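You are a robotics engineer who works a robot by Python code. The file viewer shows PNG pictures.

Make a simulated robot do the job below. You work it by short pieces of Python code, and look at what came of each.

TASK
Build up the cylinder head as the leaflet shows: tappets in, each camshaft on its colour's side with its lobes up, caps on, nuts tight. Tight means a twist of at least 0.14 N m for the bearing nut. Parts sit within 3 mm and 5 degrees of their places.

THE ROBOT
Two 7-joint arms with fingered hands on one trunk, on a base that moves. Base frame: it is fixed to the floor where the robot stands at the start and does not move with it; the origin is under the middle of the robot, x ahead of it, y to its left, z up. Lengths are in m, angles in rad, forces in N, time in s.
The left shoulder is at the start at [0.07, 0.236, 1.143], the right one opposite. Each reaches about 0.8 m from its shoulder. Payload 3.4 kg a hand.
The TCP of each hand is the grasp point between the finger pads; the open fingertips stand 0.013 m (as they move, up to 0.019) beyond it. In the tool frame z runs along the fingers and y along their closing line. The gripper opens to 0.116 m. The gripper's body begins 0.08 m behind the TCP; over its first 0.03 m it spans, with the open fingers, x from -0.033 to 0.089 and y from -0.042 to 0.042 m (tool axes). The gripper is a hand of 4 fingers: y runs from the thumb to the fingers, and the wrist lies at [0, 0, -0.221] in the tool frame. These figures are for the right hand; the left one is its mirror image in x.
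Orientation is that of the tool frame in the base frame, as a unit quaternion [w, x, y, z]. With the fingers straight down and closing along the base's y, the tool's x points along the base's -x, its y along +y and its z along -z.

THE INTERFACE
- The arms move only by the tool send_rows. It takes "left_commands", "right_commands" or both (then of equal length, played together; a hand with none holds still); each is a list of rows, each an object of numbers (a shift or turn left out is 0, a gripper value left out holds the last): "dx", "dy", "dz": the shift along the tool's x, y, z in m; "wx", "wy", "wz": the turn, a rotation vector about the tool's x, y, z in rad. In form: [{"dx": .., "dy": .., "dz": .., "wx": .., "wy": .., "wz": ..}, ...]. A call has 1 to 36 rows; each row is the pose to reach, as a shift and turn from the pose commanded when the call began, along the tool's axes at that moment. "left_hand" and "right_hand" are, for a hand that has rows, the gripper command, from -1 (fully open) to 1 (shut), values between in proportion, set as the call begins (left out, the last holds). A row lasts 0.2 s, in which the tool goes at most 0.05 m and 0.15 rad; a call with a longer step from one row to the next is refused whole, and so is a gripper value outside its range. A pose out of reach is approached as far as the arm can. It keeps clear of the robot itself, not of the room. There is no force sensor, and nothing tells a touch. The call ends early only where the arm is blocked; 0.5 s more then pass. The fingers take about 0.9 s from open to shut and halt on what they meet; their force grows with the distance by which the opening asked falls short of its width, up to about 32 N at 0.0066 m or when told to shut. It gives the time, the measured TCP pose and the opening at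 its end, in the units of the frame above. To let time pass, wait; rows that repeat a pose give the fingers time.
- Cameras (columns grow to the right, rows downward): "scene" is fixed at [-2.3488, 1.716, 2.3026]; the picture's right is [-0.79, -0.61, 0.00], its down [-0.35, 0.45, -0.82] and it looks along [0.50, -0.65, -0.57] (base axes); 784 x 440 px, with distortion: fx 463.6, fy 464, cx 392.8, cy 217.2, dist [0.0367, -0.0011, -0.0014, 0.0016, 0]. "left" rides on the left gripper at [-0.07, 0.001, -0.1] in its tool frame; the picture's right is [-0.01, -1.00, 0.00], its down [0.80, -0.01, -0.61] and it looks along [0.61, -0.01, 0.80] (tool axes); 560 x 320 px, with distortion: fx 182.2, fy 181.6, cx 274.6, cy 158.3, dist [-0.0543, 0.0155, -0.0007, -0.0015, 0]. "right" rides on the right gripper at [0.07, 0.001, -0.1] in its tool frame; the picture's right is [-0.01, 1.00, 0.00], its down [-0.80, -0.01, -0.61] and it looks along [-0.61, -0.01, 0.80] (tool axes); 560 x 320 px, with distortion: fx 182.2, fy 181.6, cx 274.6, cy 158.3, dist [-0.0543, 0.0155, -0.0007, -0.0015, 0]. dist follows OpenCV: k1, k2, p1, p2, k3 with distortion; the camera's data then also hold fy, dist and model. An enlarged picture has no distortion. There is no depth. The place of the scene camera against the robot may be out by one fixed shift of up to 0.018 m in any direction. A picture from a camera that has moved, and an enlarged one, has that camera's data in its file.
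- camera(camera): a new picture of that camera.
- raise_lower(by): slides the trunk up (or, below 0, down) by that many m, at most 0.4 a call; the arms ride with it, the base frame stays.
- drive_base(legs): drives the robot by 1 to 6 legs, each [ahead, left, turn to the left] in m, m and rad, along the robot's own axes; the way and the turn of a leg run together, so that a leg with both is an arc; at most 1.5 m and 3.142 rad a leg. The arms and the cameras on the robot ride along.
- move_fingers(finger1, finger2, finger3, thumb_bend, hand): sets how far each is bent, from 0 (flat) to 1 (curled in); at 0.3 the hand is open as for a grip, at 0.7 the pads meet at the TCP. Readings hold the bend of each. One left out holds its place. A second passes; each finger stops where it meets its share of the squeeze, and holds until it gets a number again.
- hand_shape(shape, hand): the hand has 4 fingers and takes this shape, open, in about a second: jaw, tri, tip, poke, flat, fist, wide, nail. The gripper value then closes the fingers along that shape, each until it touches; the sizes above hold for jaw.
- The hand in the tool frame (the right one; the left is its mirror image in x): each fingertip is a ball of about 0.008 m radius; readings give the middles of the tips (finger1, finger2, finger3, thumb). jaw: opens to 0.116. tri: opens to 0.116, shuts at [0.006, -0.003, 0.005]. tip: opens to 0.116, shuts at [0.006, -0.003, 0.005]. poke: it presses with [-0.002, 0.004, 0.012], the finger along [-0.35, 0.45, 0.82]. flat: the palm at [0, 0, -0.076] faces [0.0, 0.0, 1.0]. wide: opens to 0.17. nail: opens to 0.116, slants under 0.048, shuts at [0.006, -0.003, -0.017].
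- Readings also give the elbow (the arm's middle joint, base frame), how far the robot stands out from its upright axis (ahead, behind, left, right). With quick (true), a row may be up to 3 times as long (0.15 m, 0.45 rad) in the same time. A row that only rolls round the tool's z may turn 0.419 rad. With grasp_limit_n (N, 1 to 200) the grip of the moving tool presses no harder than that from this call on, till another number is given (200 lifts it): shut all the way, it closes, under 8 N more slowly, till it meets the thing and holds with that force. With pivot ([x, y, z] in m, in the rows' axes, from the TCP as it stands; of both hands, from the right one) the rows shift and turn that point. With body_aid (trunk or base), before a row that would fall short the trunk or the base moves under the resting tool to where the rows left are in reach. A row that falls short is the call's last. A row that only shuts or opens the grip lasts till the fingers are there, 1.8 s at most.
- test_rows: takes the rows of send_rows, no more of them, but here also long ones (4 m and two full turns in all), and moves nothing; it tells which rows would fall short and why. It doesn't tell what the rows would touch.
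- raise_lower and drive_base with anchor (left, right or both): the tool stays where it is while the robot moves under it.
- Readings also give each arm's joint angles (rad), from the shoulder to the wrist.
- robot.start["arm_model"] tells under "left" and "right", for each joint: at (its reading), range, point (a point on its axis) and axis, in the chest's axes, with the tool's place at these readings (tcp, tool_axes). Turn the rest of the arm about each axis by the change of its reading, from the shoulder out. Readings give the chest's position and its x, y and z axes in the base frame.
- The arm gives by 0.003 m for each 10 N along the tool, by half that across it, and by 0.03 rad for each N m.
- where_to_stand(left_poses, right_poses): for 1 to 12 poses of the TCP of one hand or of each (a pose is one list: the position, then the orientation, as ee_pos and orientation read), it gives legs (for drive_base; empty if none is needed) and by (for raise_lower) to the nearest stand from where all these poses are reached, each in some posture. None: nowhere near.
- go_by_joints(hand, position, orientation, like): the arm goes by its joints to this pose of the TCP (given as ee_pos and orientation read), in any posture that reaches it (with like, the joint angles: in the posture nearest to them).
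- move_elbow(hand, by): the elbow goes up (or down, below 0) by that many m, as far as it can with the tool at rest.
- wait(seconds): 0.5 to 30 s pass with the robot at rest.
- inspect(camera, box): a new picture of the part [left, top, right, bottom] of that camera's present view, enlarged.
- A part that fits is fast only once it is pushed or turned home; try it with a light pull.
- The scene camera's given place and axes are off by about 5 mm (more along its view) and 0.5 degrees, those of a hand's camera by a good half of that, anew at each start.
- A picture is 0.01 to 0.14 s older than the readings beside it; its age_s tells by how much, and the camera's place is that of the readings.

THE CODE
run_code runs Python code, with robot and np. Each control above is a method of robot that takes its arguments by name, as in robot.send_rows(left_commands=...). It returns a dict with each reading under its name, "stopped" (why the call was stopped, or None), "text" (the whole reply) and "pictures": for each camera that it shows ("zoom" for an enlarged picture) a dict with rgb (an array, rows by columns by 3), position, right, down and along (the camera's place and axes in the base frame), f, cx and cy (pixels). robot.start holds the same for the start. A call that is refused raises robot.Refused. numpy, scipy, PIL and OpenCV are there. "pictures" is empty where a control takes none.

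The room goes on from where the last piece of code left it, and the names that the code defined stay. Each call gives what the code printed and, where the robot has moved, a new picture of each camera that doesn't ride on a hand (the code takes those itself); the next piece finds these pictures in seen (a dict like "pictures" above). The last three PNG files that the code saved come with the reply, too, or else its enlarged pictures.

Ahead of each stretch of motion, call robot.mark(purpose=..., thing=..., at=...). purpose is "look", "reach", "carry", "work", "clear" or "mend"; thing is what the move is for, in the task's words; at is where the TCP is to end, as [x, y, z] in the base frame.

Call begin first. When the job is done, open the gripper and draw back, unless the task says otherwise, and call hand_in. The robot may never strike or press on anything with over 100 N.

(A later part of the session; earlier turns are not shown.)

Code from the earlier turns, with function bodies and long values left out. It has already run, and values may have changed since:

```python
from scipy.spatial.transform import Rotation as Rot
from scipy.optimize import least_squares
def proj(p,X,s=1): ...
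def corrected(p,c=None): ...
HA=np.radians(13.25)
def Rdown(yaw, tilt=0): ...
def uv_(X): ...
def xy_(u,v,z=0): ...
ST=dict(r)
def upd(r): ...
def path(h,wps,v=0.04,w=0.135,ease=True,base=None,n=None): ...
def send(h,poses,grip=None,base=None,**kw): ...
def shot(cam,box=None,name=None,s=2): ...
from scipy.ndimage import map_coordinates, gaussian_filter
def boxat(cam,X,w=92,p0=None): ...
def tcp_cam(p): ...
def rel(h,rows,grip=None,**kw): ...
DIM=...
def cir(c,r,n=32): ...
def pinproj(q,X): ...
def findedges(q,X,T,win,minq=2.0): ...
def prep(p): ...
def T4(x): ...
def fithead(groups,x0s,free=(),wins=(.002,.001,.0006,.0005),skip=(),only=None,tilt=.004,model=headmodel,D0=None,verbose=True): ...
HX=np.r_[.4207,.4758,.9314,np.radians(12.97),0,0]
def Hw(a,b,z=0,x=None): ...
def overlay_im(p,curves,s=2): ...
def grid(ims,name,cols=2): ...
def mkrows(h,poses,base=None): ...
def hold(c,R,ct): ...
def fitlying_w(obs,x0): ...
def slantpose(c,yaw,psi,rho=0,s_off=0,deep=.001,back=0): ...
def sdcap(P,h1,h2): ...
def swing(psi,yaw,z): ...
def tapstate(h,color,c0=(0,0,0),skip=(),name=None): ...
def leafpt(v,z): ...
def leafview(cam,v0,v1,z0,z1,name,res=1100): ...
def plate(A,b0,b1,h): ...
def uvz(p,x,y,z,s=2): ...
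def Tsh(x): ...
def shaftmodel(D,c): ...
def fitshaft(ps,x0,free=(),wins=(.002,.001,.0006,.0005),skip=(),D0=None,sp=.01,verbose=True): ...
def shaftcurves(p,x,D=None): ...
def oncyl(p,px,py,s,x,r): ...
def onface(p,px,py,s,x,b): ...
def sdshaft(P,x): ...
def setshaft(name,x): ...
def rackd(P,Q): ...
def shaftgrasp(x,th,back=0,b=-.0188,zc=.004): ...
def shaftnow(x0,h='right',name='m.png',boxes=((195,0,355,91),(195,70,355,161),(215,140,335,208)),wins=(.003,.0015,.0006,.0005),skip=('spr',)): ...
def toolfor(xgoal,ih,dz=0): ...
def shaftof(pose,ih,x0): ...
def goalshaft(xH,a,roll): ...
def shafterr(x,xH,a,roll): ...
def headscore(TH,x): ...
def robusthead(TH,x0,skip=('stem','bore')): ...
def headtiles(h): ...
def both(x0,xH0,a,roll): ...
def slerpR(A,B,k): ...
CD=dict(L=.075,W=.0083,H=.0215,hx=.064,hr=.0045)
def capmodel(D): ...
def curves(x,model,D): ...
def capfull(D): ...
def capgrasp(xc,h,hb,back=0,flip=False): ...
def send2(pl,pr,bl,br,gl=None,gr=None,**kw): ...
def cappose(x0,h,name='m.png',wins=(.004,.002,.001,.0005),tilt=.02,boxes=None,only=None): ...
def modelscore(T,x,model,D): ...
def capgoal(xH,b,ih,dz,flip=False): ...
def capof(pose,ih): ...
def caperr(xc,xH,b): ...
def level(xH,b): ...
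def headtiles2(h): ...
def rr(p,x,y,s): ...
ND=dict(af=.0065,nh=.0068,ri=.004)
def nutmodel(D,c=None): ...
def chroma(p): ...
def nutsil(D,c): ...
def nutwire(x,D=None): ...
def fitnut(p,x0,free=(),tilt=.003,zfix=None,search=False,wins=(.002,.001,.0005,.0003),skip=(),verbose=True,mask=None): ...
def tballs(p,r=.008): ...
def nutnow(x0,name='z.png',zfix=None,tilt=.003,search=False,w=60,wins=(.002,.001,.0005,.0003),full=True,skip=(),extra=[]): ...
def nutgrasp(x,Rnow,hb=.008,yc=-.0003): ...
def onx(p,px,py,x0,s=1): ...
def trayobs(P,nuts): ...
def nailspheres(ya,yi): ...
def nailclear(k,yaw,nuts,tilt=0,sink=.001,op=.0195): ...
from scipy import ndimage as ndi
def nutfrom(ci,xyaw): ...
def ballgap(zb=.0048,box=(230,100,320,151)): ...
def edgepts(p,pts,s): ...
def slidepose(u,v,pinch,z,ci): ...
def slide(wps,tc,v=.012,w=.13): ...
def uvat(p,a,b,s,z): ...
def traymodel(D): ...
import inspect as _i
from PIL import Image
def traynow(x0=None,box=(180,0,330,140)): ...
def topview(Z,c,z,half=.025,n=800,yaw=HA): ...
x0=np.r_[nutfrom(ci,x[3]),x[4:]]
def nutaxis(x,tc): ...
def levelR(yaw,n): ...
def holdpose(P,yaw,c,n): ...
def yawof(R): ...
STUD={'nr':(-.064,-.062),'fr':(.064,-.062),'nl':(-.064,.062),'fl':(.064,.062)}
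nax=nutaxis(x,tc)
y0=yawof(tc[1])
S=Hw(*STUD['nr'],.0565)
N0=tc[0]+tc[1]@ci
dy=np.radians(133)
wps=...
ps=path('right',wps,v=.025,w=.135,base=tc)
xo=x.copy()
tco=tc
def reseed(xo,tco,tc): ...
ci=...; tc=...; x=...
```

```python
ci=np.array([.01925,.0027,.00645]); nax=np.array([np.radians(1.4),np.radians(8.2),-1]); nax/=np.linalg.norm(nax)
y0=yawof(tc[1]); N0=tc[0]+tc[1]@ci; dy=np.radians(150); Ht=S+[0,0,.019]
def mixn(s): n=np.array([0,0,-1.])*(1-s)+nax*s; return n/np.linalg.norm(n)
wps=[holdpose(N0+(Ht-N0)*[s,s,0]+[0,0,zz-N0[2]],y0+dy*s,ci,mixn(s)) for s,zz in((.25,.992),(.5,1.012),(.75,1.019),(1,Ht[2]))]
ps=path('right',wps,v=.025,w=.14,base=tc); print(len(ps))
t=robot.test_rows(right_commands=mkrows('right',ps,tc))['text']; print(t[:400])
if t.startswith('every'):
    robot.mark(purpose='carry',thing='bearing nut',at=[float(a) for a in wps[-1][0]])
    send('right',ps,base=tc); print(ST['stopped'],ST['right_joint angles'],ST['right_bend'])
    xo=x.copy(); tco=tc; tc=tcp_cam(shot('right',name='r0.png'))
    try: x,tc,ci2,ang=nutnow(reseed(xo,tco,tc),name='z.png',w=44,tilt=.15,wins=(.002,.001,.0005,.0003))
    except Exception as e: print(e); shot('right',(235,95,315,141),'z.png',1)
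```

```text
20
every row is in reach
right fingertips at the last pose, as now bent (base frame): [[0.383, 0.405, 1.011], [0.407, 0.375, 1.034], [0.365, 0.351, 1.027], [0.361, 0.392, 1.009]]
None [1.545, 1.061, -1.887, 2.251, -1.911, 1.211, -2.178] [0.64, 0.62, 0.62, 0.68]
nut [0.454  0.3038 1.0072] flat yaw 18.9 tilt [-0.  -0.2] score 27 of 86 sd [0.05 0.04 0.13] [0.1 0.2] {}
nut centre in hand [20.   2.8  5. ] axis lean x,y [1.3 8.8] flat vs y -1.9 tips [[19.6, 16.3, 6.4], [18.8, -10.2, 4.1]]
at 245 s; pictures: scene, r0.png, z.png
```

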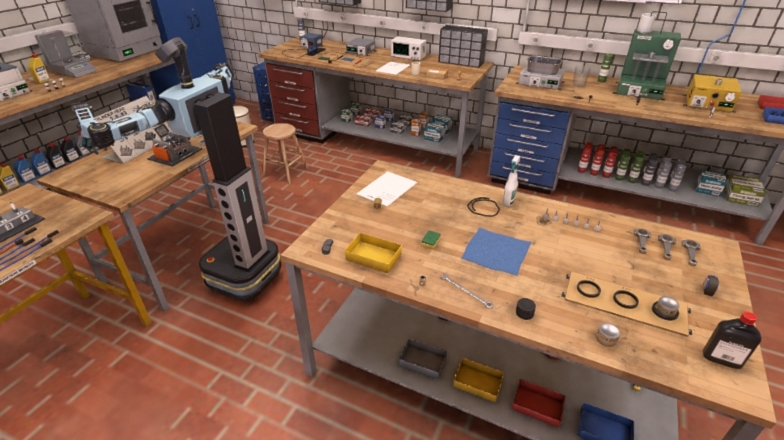

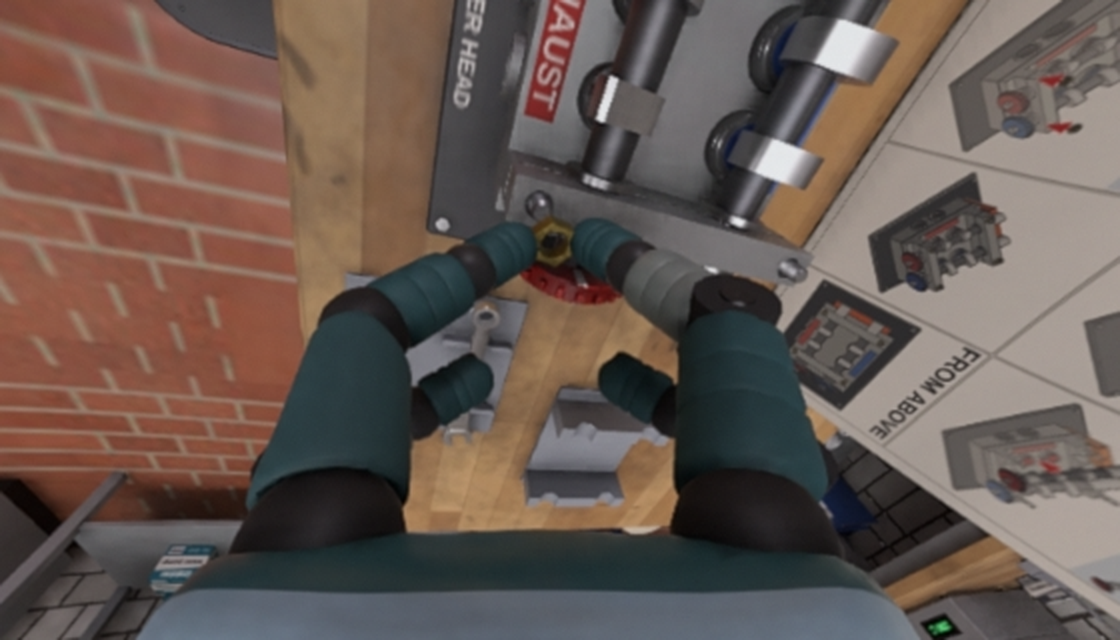

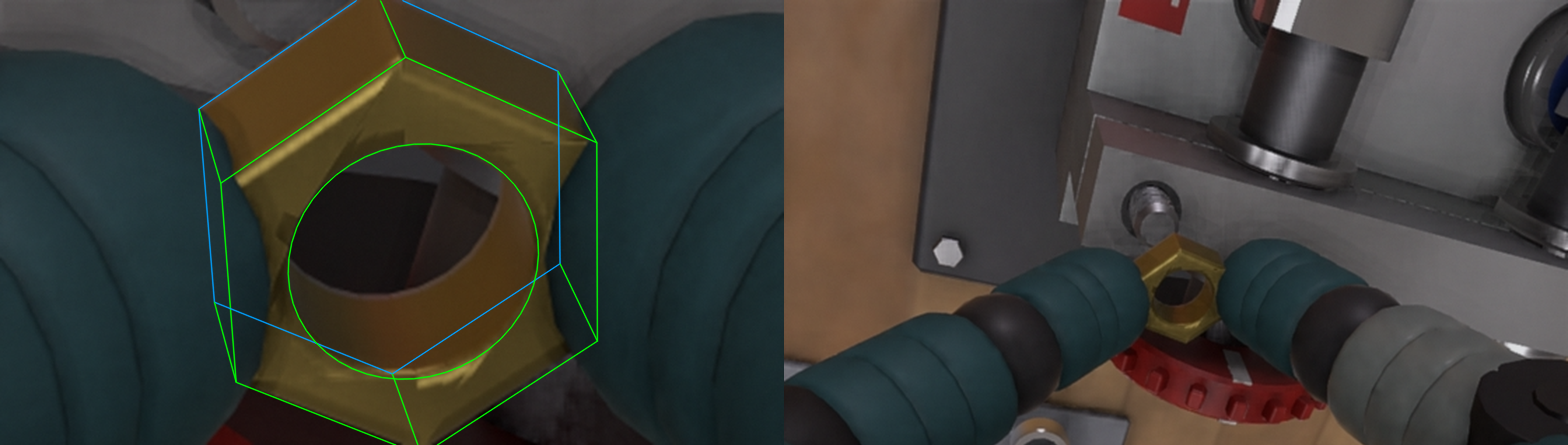

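```python
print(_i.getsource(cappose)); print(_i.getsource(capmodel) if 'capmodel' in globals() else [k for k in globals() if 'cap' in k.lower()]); print(CD)
ims=[]
for b in ((420,0,560,80),(420,70,560,150),(380,130,520,210),(450,180,560,260)):
    ims.append(np.rot90(shot('right',b)['rgb'],1))
Image.fromarray(np.hstack([np.array(Image.fromarray(np.ascontiguousarray(a)).resize((a.shape[1]*800//a.shape[0],800))) for a in ims])).save('l.png')
Z=shot('right',boxat('right',S,w=50),'z.png',2)
```

```text
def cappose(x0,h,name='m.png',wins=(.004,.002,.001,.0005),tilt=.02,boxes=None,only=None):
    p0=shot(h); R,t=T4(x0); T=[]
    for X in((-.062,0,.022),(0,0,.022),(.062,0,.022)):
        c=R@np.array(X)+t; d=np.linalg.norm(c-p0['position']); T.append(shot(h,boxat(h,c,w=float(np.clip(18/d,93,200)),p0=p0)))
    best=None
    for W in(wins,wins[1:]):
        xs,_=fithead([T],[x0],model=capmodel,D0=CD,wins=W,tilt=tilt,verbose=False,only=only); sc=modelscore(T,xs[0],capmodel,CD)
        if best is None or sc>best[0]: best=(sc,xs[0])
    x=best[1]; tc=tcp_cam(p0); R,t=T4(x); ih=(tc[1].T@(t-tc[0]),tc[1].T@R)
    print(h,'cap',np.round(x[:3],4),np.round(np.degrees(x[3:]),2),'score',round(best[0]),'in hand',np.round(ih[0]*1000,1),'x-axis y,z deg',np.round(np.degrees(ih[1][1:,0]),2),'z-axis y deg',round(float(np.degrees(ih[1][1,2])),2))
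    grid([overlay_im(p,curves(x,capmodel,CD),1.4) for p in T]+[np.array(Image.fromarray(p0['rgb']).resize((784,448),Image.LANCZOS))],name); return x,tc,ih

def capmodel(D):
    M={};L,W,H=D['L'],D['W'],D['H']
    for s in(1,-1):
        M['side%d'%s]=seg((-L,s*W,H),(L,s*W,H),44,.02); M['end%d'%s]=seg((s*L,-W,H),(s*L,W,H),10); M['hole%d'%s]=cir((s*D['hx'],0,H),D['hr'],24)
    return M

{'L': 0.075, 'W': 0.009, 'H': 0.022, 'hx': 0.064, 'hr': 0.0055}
at 245 s; pictures: l.png, z.png
```

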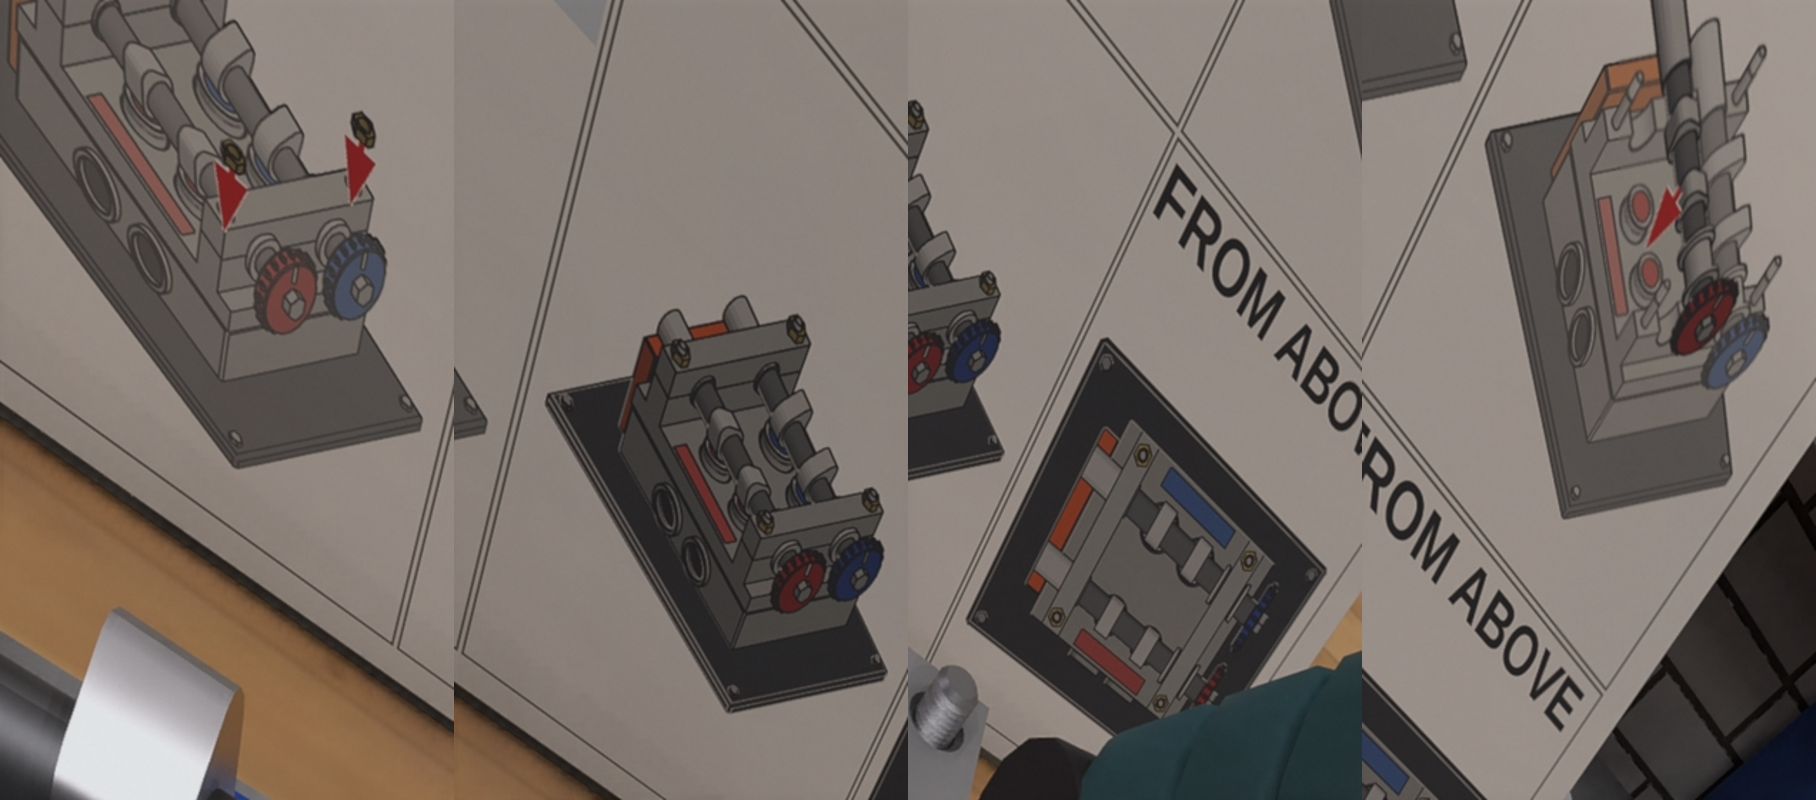

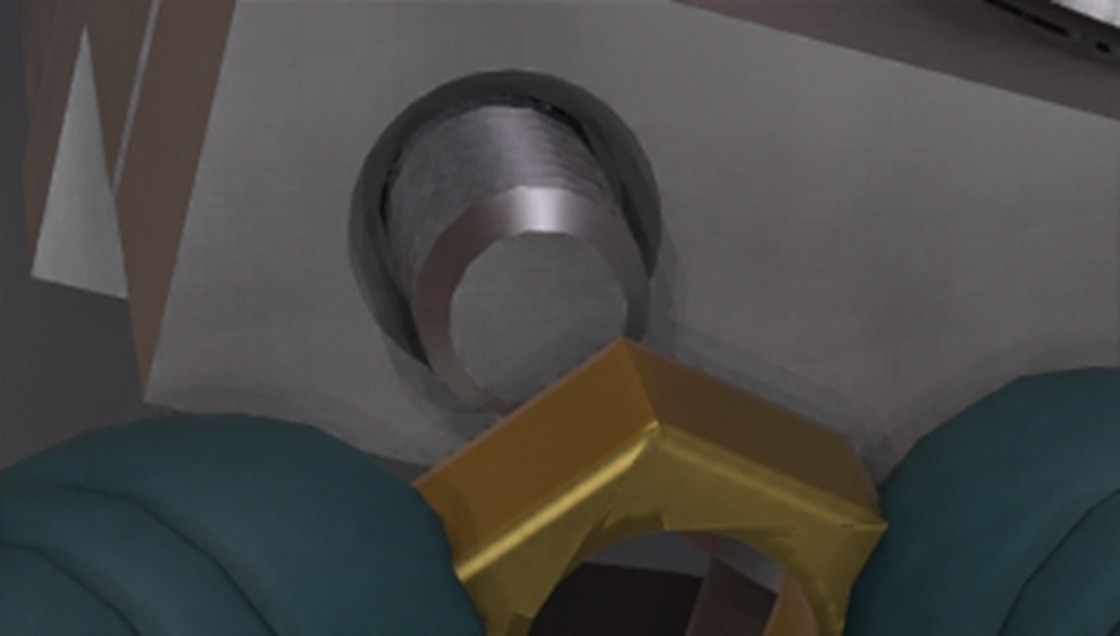

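```python
def capstud(D):
    M=capmodel(D)
    for s in (1,-1):
        M['tip%d'%s]=cir((s*D['hx'],0,D['H']+D['so']),.003,24); M['cham%d'%s]=cir((s*D['hx'],0,D['H']+D['so']-.001),.004,24)
    return M
CS=dict(CD,so=.010)
def studnow(k,name='m.png',x0=None,free=(),wins=(.003,.002,.001,.0005,.0003),extra=[],skip=()):
    a,b=STUD[k]; p0=shot('right'); x0=np.r_[Hw(0,b,.0245),HX[3]] if x0 is None else x0; R,t=T4(x0); T=[]
    for X,w in(((a,0,.027),70),((a*.3,0,.022),130),((-a,0,.027),93)):
        c=R@np.array(X)+t; q=proj(corrected(p0),np.atleast_2d(c),1)[0]
        if (c-p0['position'])@p0['along']>.03 and 10<q[0]<550 and 10<q[1]<262: T.append(shot('right',boxat('right',c,w=w,p0=p0)))
    best=None
    for W in (wins,wins[1:],wins[2:]):
        xs,D=fithead([T],[x0],model=capstud,D0=CS,wins=W,tilt=.004,verbose=False,free=free,skip=skip); sc=modelscore(T,xs[0],capstud,D)
        if best is None or sc>best[0]: best=(sc,xs[0],D)
    sc,xc,D=best; R,t=T4(xc); top=R@[a,0,D['H']+D['so']]+t; tc=tcp_cam(p0)
    print('cap',np.round(uv_(xc[:3]),4),np.round(np.degrees(xc[3:]),2),'score',round(sc),'stud top',np.round(uv_(top),4),'in hand',np.round(tc[1].T@(top-tc[0])*1000,1),{f:round(D[f]*1000,2) for f in free})
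    if name: grid([overlay_im(p,curves(xc,capstud,D)+extra,1.4) for p in T]+[np.array(Image.fromarray(p0['rgb']).resize((784,448),Image.LANCZOS))],name)
    return xc,top,R[:,2],tc
xc,top,sax,tc=studnow('nr')
N=tc[0]+tc[1]@ci; print('nut - stud top (u,v,z) mm',np.round(uv_(N-top)*1000,2),'nut axis',np.round(np.degrees(uv_(tc[1]@nax)[:2]),2),'stud axis',np.round(np.degrees(uv_(sax)[:2]),2))
```

```text
cap [0.5183 0.3033 0.9554] [13.03 -1.45 -0.97] score 198 stud top [0.4538 0.3043 0.9863] in hand [20.  -0.9 28.8] {}
nut - stud top (u,v,z) mm [ 0.62 -1.17 22.66] nut axis [-0.45 -0.03] stud axis [-0.96  1.45]
at 245 s; pictures: m.png
```

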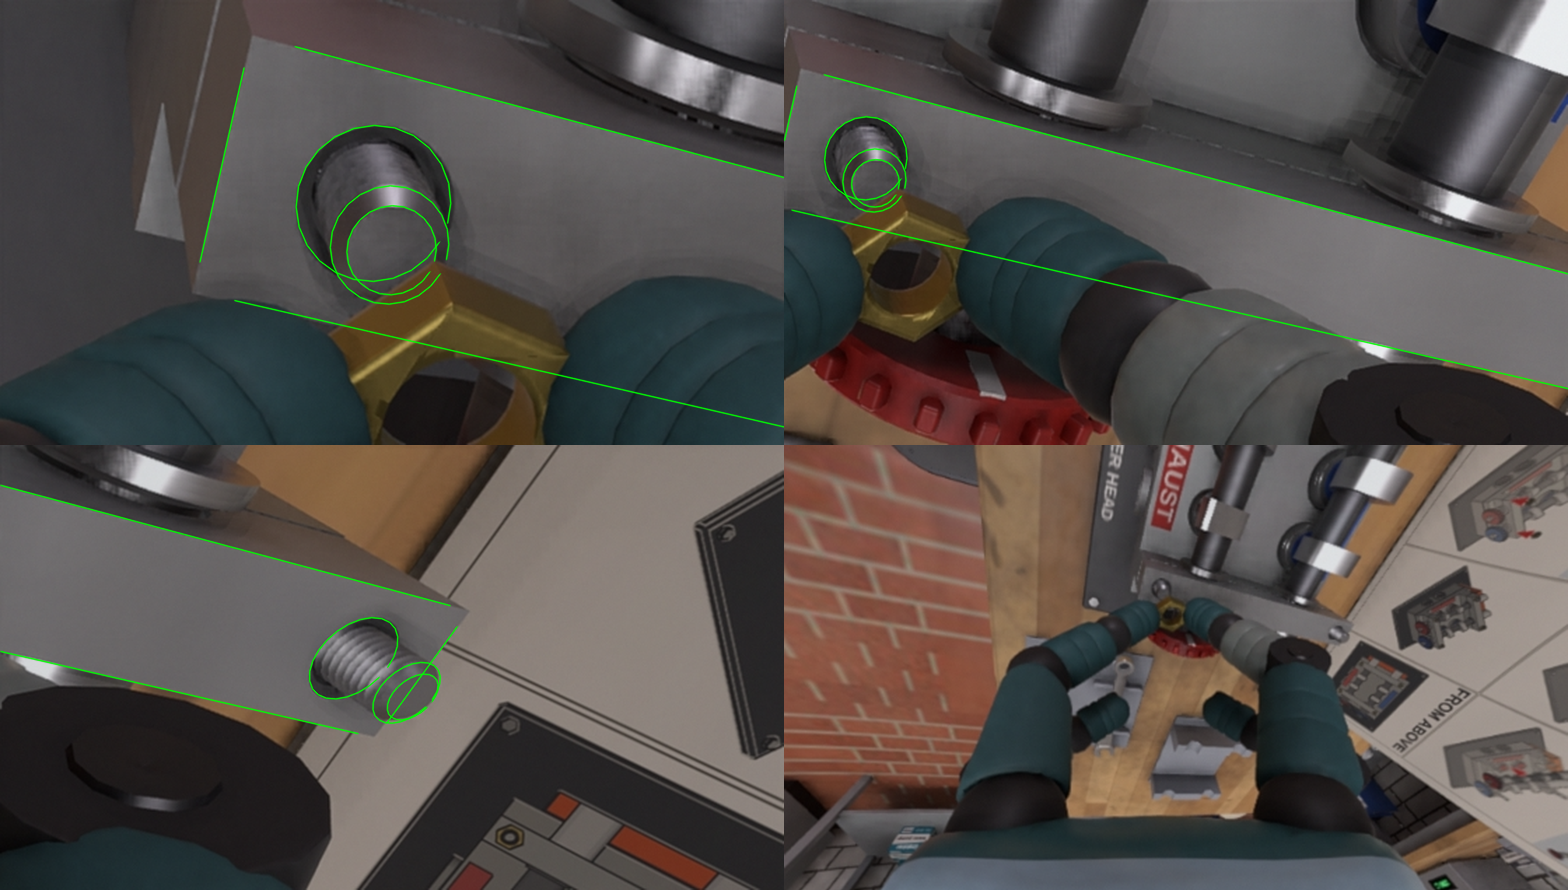

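```python
def movenut(P,tc,c,v=.008,R=None,**kw):
    R=tc[1] if R is None else R; tgt=(np.array(P)-R@c,R); send('right',path('right',[tgt],v=v,base=tc),base=tc,**kw); return tgt
P=top+[0,0,.00325+.0025]
robot.mark(purpose='carry',thing='bearing nut',at=[float(a) for a in P-tc[1]@ci])
movenut(P,tc,ci)
xc,top,sax,tc=studnow('nr',x0=xc[:4])
N=tc[0]+tc[1]@ci; print('nut - stud top (u,v,z) mm',np.round(uv_(N-top)*1000,2),'nut axis',np.round(np.degrees(uv_(tc[1]@nax)[:2]),2),'stud axis',np.round(np.degrees(uv_(sax)[:2]),2))
```

```text
cap [0.5078 0.312  0.9685] [10.28  6.08  8.2 ] score 105 stud top [0.4489 0.3112 1.0091] in hand [ 26.9   3.5 -13.1] {}
nut - stud top (u,v,z) mm [  4.09  -6.33 -19.64] nut axis [-0.19  0.04] stud axis [ 7.84 -6.46]
at 246 s; pictures: scene, m.png
```

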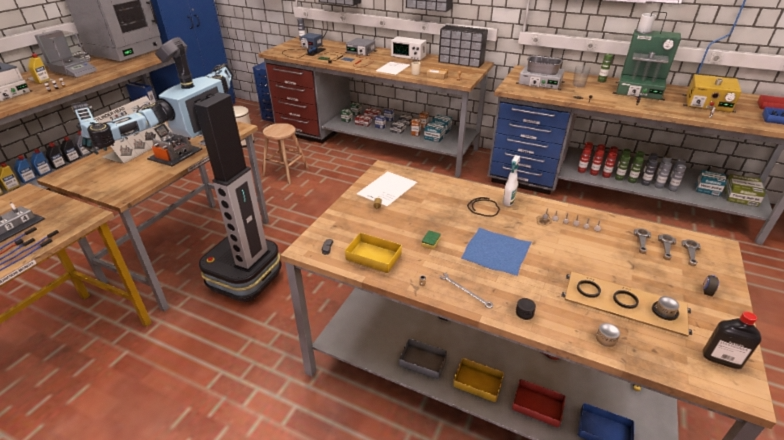

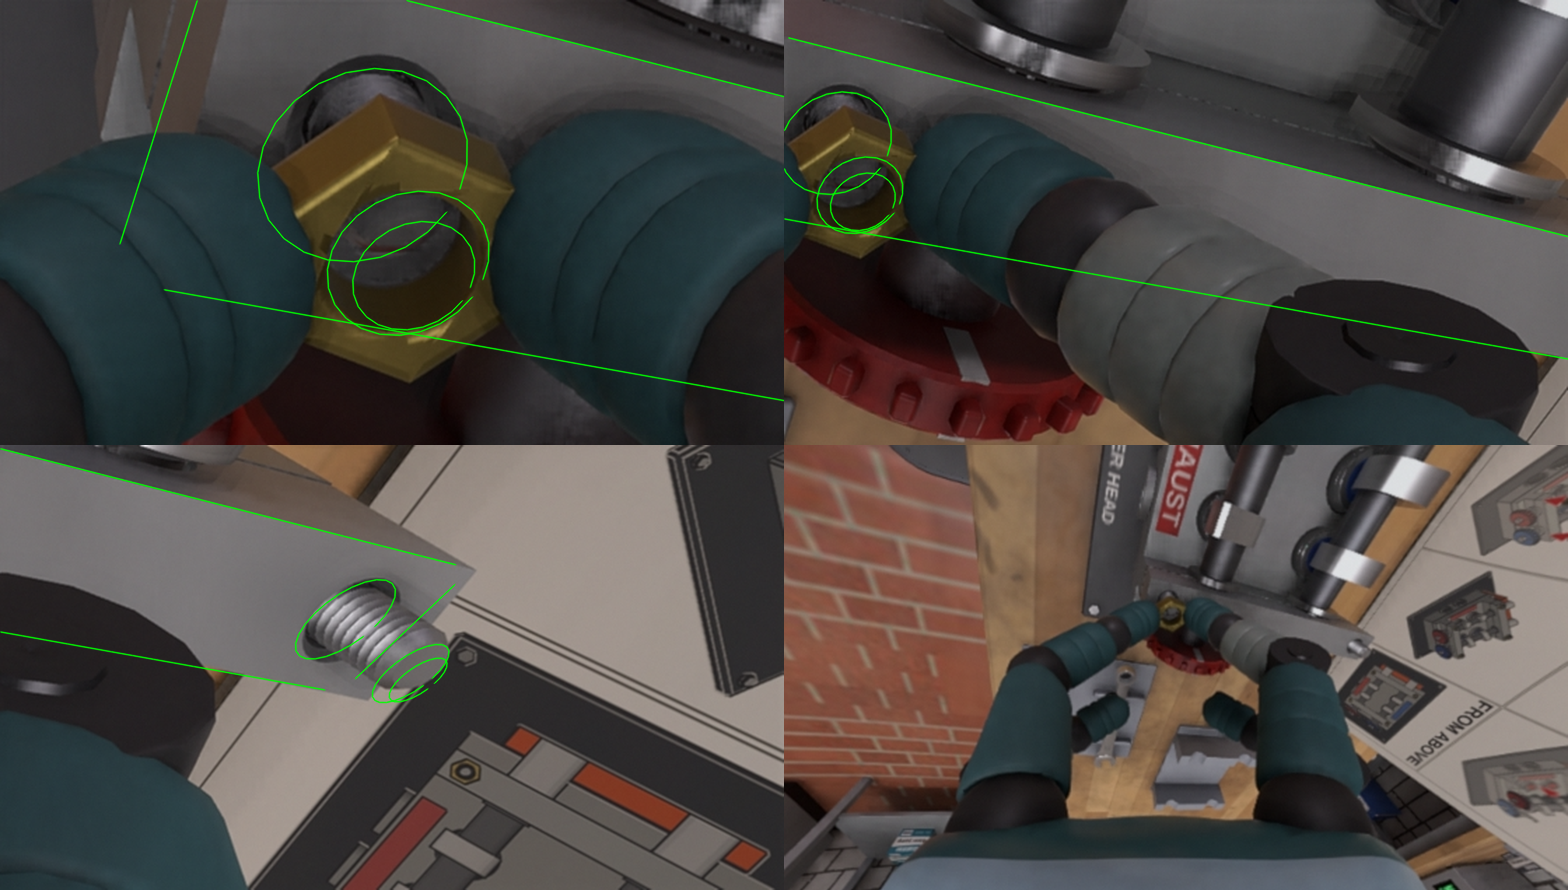

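```python
def occmask(p,dil=7):
    im=gaussian_filter(p['rgb'].astype('f4'),(1.5,1.5,0)); r,g,b=im[...,0],im[...,1],im[...,2]
    m=((g-r)/(g+8)>.12)|(((g-b)/(g+8)>.3))
    return ndi.binary_dilation(ndi.binary_opening(m,iterations=2),iterations=dil)
def fitprior(T,x0,model,D,sd=(.002,.002,.002,.006,.006,.006),wins=(.002,.001,.0005,.0003),skip=(),mask=occmask,minq=None):
    Q=[prep(p) for p in T]; Ms=[mask(p) if mask else None for p in T]; M=model(D); keys=[k for k in M if not any(k.startswith(s) for s in skip)]
    X=np.vstack([M[k][0] for k in keys]); Tn=np.vstack([M[k][1] for k in keys]); x0=np.r_[x0,np.zeros(6-len(x0))]; x=x0.copy()
    for win in wins:
        R,t=T4(x); E=[]
        for q,m in zip(Q,Ms):
            e=findedges(q,X@R.T+t,Tn@R.T,win,**({} if minq is None else dict(minq=minq)))
            if m is not None:
                def ok(a):
                    for uv in (a[1],pinproj(q,(X[a[0]]@R.T+t)[None])[0][0]):
                        i,j=int(np.clip(uv[1],0,m.shape[0]-1)),int(np.clip(uv[0],0,m.shape[1]-1))
                        if m[i,j]: return False
                    return True
                e=[a for a in e if ok(a)]
            if e: E.append((q,*[np.array([a[i] for a in e]) for i in range(3)]))
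        def f(v):
            R,t=T4(v); return np.concatenate([((pinproj(q,X[idx]@R.T+t)[0]-uv)*n).sum(1)/.6 for q,idx,uv,n in E])
        c=max(1.5,win/.0003)
        def g(v): r=f(v); return np.r_[np.sign(r)*c*np.sqrt(np.log1p((r/c)**2)),(v-x0)/np.array(sd)*2]
        s=least_squares(g,x,x_scale=np.array(sd)); x=s.x
    r=f(x); return x,float(np.exp(-(r/2)**2).sum()),len(r)
def studnow(k,name='m.png',x0=None,extra=[],skip=(),sd=(.002,.002,.002,.006,.006,.006),wins=(.002,.001,.0005,.0003)):
    a,b=STUD[k]; p0=shot('right'); x0=np.r_[Hw(0,b,.0245),HX[3]] if x0 is None else x0; R,t=T4(x0); T=[]
    for X,w in(((a,0,.027),70),((a*.3,0,.022),130),((-a,0,.027),93)):
        c=R@np.array(X)+t; q=proj(corrected(p0),np.atleast_2d(c),1)[0]
        if (c-p0['position'])@p0['along']>.03 and 10<q[0]<550 and 10<q[1]<262: T.append(shot('right',boxat('right',c,w=w,p0=p0)))
    res=[]
    for d in ((0,0,0),(.0015,0,0),(-.0015,0,0),(0,.0015,0),(0,-.0015,0),(0,0,.002),(0,0,-.002)):
        xx=np.r_[x0,np.zeros(6-len(x0))]; xx[:3]+=d
        try: res.append(fitprior(T,xx,capstud,CS,sd=sd,wins=wins,skip=skip))
        except Exception as e: pass
    res.sort(key=lambda r:-r[1]); xc,sc,n=res[0]; R,t=T4(xc); top=R@[a,0,CS['H']+CS['so']]+t; tc=tcp_cam(p0)
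    print('cap',np.round(uv_(xc[:3]),4),np.round(np.degrees(xc[3:]),2),'scores',[round(r[1]) for r in res],'of',n,'stud top',np.round(uv_(top),4),'in hand',np.round(tc[1].T@(top-tc[0])*1000,1))
    if name: grid([overlay_im(p,curves(xc,capstud,CS)+extra,1.4) for p in T]+[np.array(Image.fromarray(p0['rgb']).resize((784,448),Image.LANCZOS))],name)
    return xc,top,R[:,2],tc
xc,top,sax,tc=studnow('nr',x0=np.r_[xy_(.5183,.3033,.9554),np.radians([13.03,-.7,-.7])])
def report():
    N=tc[0]+tc[1]@ci; print('nut - stud top (u,v,z) mm',np.round(uv_(N-top)*1000,2),'nut axis',np.round(np.degrees(uv_(tc[1]@nax)[:2]),2),'stud axis',np.round(np.degrees(uv_(sax)[:2]),2))
report()
```

```text
cap [0.5182 0.3047 0.9529] [13.11 -0.95 -0.88] scores [140, 138, 99, 24, 20, 19, 19] of 167 stud top [0.4537 0.3054 0.9839] in hand [19.4  2.8 12.1]
nut - stud top (u,v,z) mm [-0.77 -0.53  5.62] nut axis [-0.19  0.04] stud axis [-0.88  0.96]
at 246 s; pictures: m.png
```

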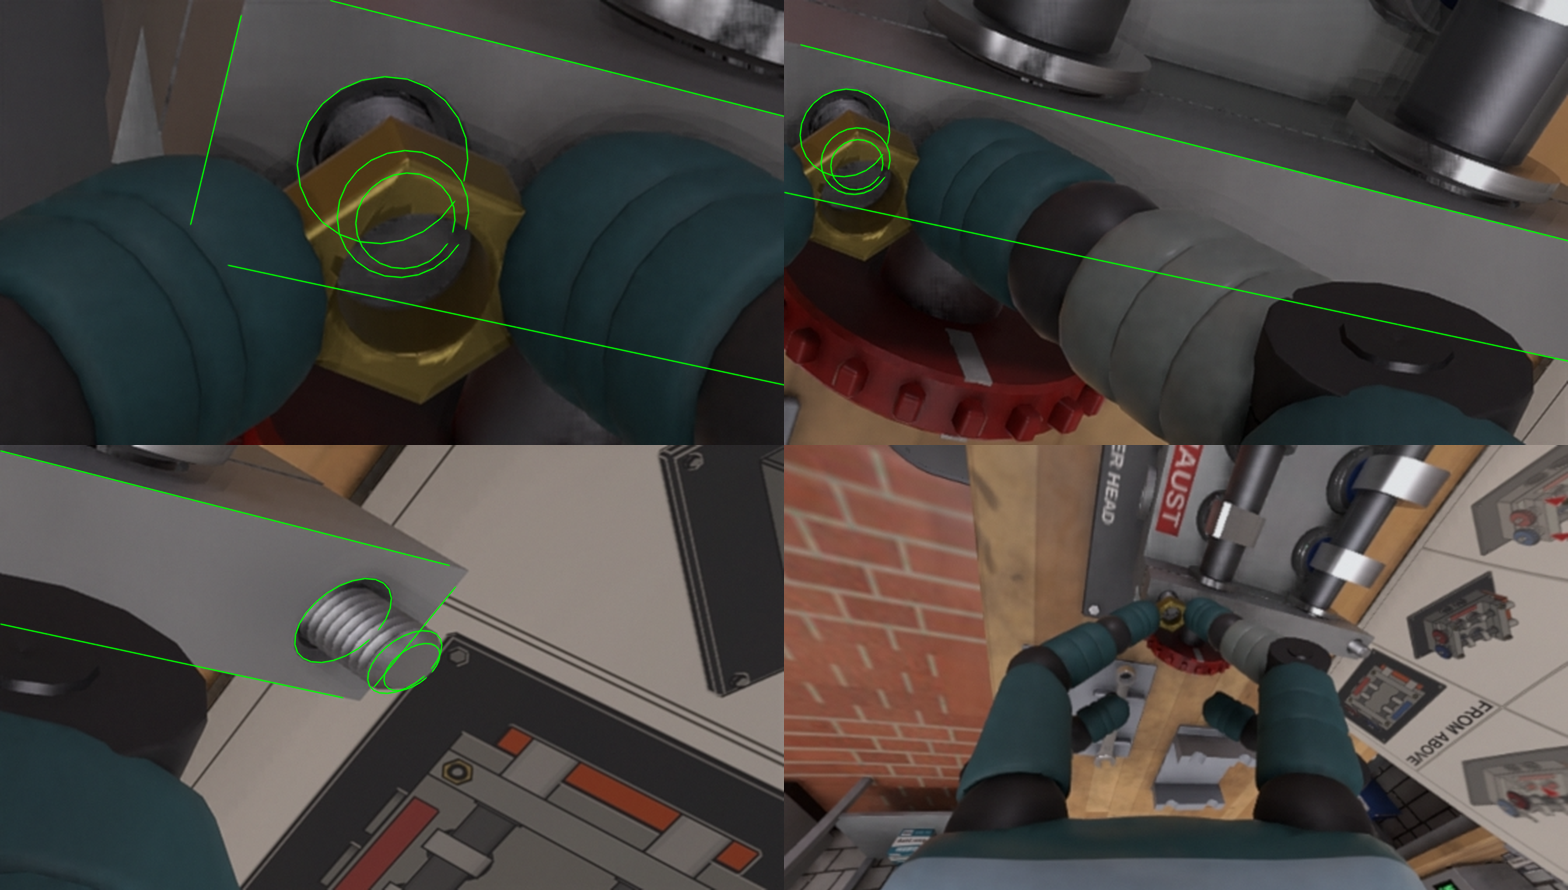

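```python
P=top+[0,0,.00325-.002]
robot.mark(purpose='carry',thing='bearing nut',at=[float(a) for a in P-tc[1]@ci])
N=tc[0]+tc[1]@ci
ps=[(np.r_[P[:2],N[2]-.001]-tc[1]@ci,tc[1]),(np.r_[P[:2],N[2]-.0028]-tc[1]@ci,tc[1]),(P-tc[1]@ci,tc[1])]
tco=tc; xo=x.copy()
send('right',ps,base=tc); print(ST['stopped'],ST['right_bend'],ST['right_fingertips'])
xc,top,sax,tc=studnow('nr',x0=xc); report()
def nutpose(tc,c,n,ang):
    "nut pose vector from its place in the hand"
    zz=tc[1]@n; f=tc[1]@np.array([np.cos(np.radians(90+ang)),np.sin(np.radians(90+ang)),0]); f-=zz*(f@zz); f/=np.linalg.norm(f); Rn=np.c_[f,np.cross(zz,f),zz]; yaw=np.arctan2(f[1],f[0])
    for _ in range(3):
        w=Rot.from_matrix(Rot.from_euler('z',-yaw).as_matrix()@Rn).as_rotvec(); yaw+=w[2]
    return np.r_[tc[0]+tc[1]@c-zz*ND['nh']/2,yaw,w[:2]]
xn=nutpose(tc,ci,nax,-3.3)
Z=shot('right',boxat('right',xn[:3]+[0,0,.003],w=50)); Image.fromarray(overlay_im(Z,nutwire(xn),2)).save('z.png')
```

```text
None [0.64, 0.62, 0.62, 0.68] [[0.0196, 0.0163, 0.0064], [-0.0188, 0.0251, -0.0168], [-0.0185, -0.0249, -0.0167], [0.0188, -0.0102, 0.0041]]
cap [0.5186 0.3039 0.9556] [13.15 -1.11 -0.87] scores [121, 89, 81, 81, 63, 33, 28] of 144 stud top [0.4541 0.3046 0.9866] in hand [18.4  2.5  7.4]
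nut - stud top (u,v,z) mm [-0.17  0.82  0.95] nut axis [-0.33 -0.09] stud axis [-0.87  1.11]
at 248 s; pictures: scene, m.png, z.png
```

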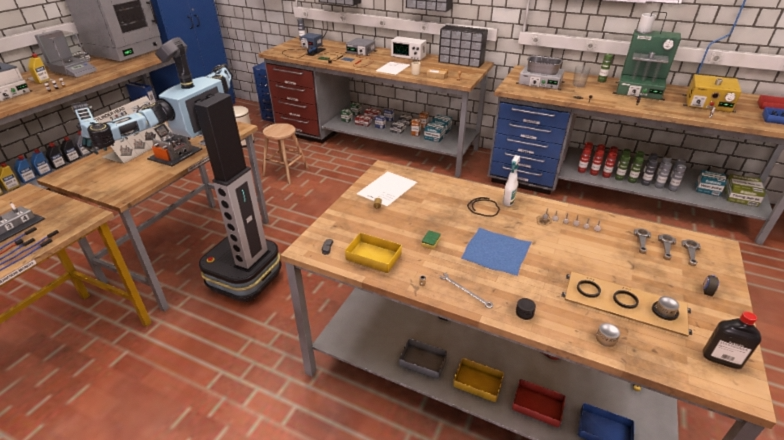

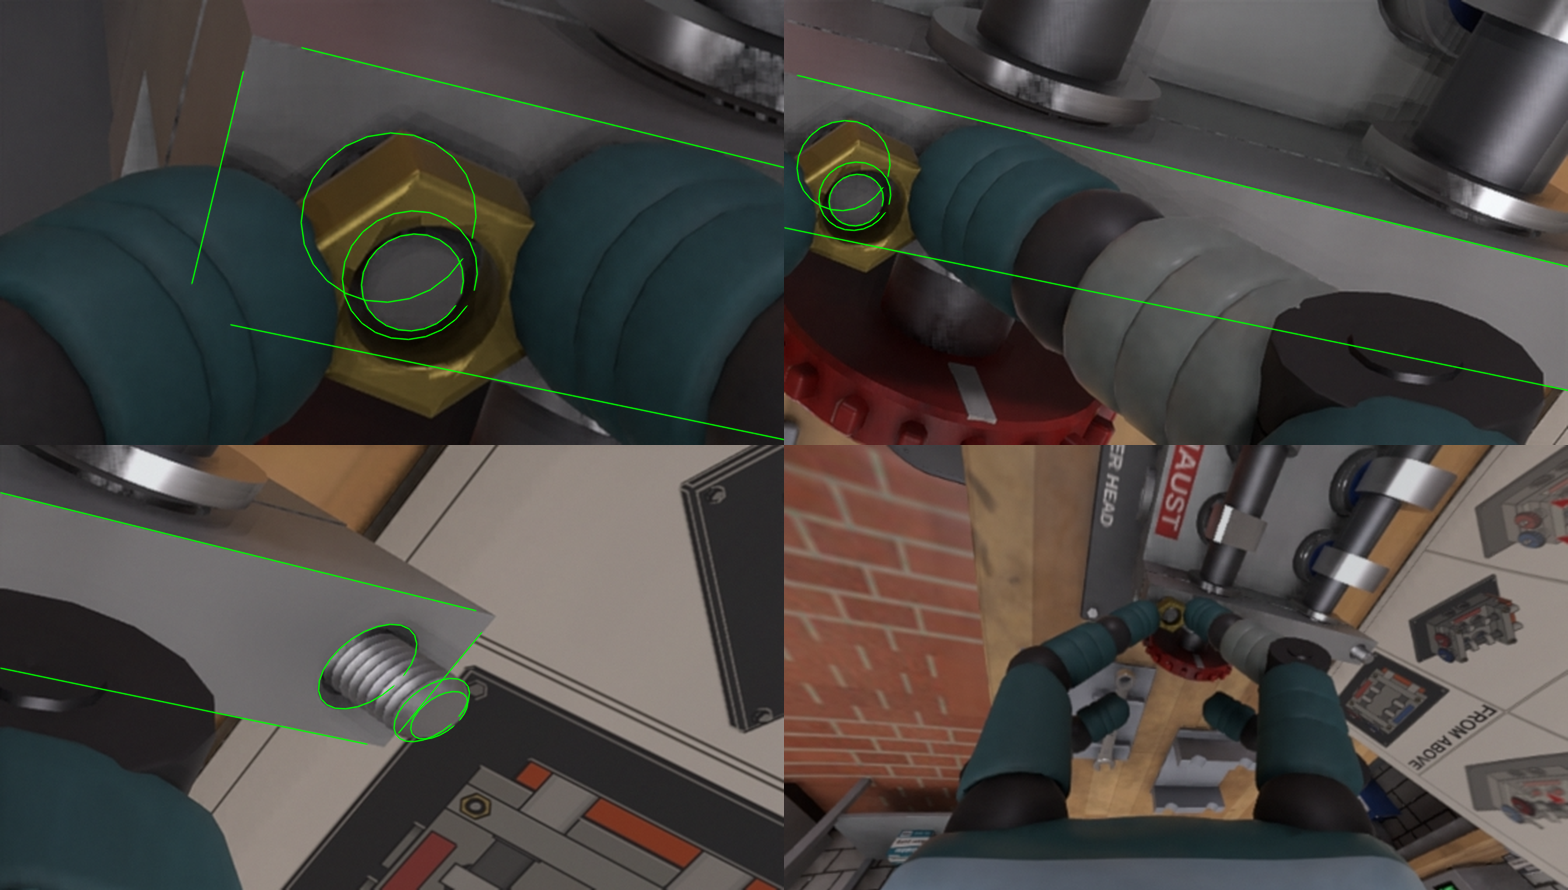

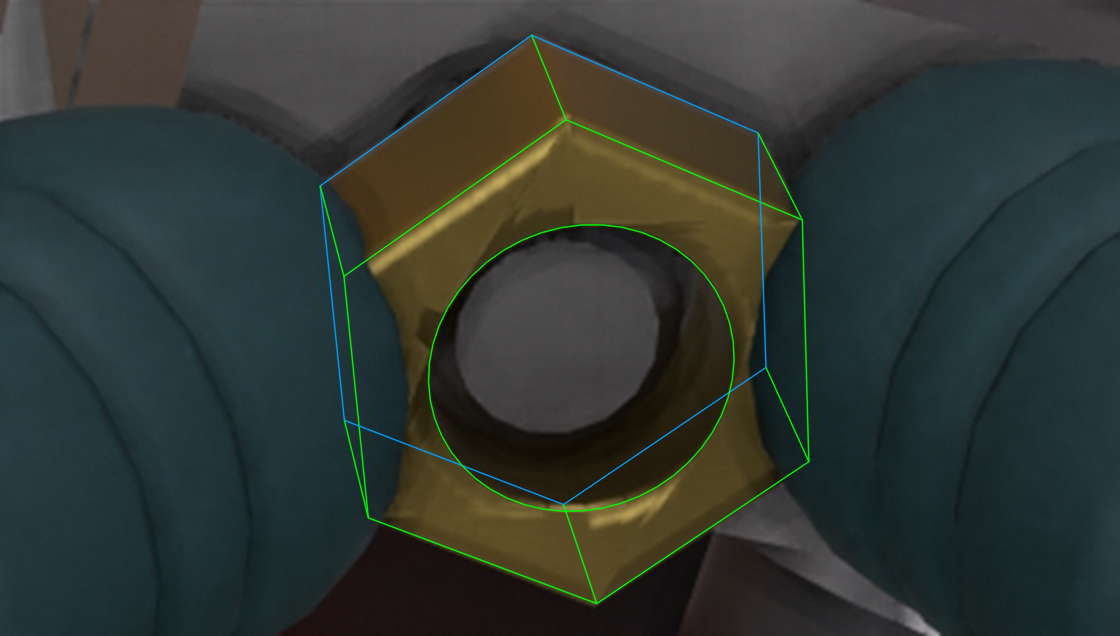

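```python
def onstud(k='nr',ang_=-3.3,fit=True,name='z.png'):
    global xc,top,sax,tc,x,ci2
    xc,top,sax,tc=studnow(k,x0=xc,name=None); report()
    xn=nutpose(tc,ci,nax,ang_); Z=shot('right',boxat('right',xn[:3]+[0,0,.003],w=50)); ims=[overlay_im(Z,nutwire(xn)+curves(xc,capstud,CS),1.4)]
    if fit:
        try:
            x=fitnut(Z,xn,tilt=.05,wins=(.0015,.001,.0005,.0003)); R,t=T4(x); ci2=tc[1].T@(t+R[:,2]*ND['nh']/2-tc[0]); print('nut in hand',np.round(ci2*1000,1),'nut base - stud top',np.round(uv_(t-top)*1000,2)); ims.append(overlay_im(Z,nutwire(x),1.4))
        except Exception as e: print('fit failed',e)
    grid(ims,name)
d=xy_(0,-.0004,-.0025)
robot.mark(purpose='carry',thing='bearing nut',at=[float(a) for a in tc[0]+d])
send('right',[(tc[0]+d*.5,tc[1]),(tc[0]+d,tc[1])],base=tc); print(ST['stopped'],ST['right_bend'],ST['right_fingertips'])
onstud()
```

```text
None [0.64, 0.62, 0.62, 0.68] [[0.0196, 0.0163, 0.0064], [-0.0188, 0.0251, -0.0168], [-0.0185, -0.0249, -0.0167], [0.0188, -0.0102, 0.0041]]
cap [0.5192 0.3042 0.9542] [13.09 -1.24 -0.85] scores [132, 131, 131, 131, 131, 88, 19] of 152 stud top [0.4547 0.3051 0.9853] in hand [19.2  3.1  5.6]
nut - stud top (u,v,z) mm [-0.25 -0.02 -0.92] nut axis [-0.39 -0.04] stud axis [-0.85  1.24]
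nut [0.4545 0.3057 0.982 ] flat yaw 19.1 tilt [-0.5 -1.2] score 32 of 86 sd [0.04 0.03 0.1 ] [0.2 0.2] {}
nut in hand [19.9  2.9  5.6] nut base - stud top [-0.28  0.6  -3.31]
at 248 s; pictures: scene, z.png
```

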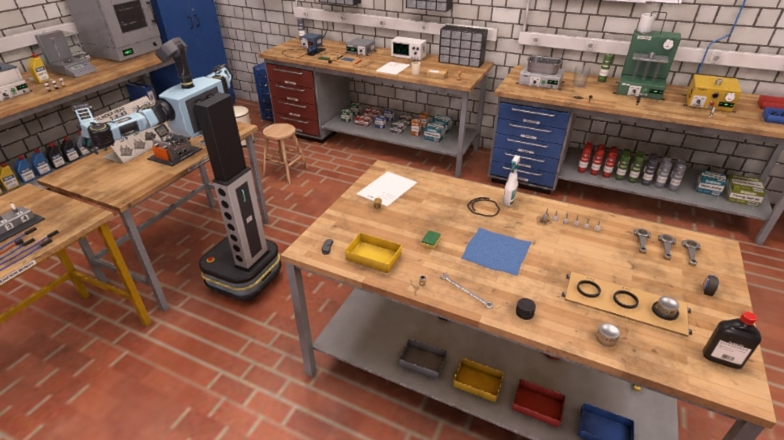

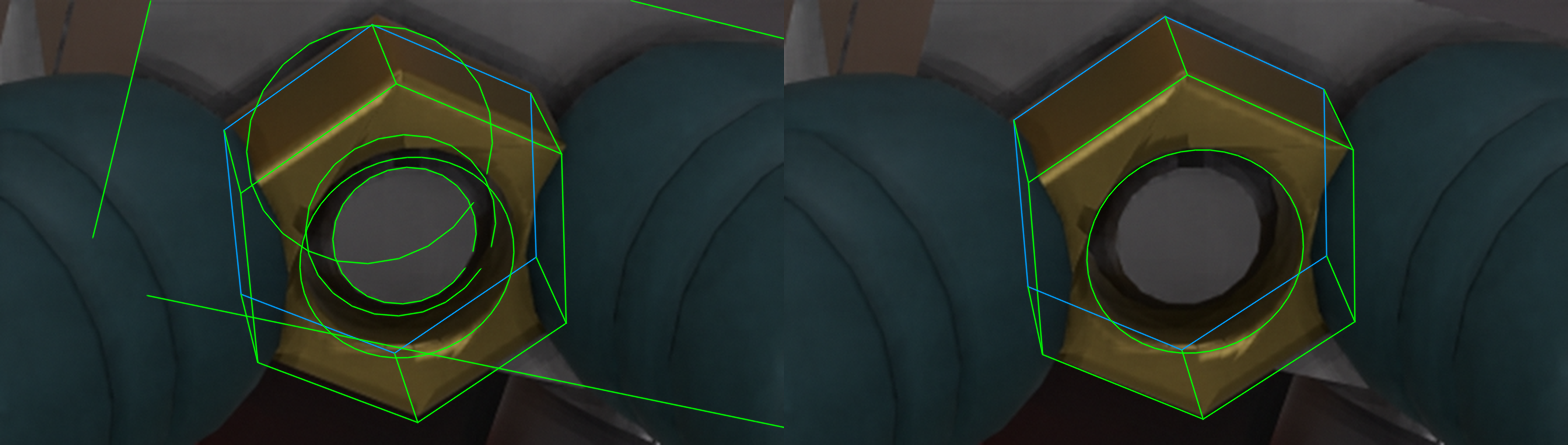

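```python
def turnposes(tc,A,deg,dz,w=.145,ease=True):
    n=int(np.ceil(abs(np.radians(deg))/w+(1 if ease else 0))); wt=np.ones(n)
    if ease and n>=3: wt[0]=.6; wt[-1]=.4
    out=[]
    for s in np.cumsum(wt)/wt.sum():
        Q=Rot.from_euler('z',-np.radians(deg)*s).as_matrix(); out.append((A+Q@(tc[0]-A)+[0,0,dz*s],Q@tc[1]))
    return out
A=top.copy(); ps=turnposes(tc,A,90,-.0012)
robot.mark(purpose='work',thing='bearing nut',at=[float(a) for a in ps[-1][0]])
send('right',ps,base=tc); print(ST['stopped'],ST['right_bend'],ST['right_fingertips'],ST['right_joint angles'])
onstud(); shot('right',name='r0.png')
```

```text
None [0.63, 0.62, 0.62, 0.68] [[0.0198, 0.0172, 0.0068], [-0.0188, 0.0251, -0.0168], [-0.0185, -0.0249, -0.0167], [0.019, -0.0086, 0.0041]] [1.339, 0.834, -1.751, 2.182, -1.991, 1.501, -0.461]
cap [0.5184 0.305  0.9544] [13.2  -1.34 -0.94] scores [35, 32, 32, 32, 32, 30, 6] of 44 stud top [0.4539 0.3058 0.9853] in hand [19.8  4.   4. ]
nut - stud top (u,v,z) mm [-0.78  0.7  -2.59] nut axis [0.19 0.46] stud axis [-0.94  1.34]
nut [0.4536 0.3056 0.9798] flat yaw 53.7 tilt [-0.9 -0.3] score 42 of 86 sd [0.02 0.03 0.07] [0.1 0.2] {}
nut in hand [19.5  3.7  6.3] nut base - stud top [-0.26 -0.17 -5.57]
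at 251 s; pictures: scene, z.png, r0.png
```

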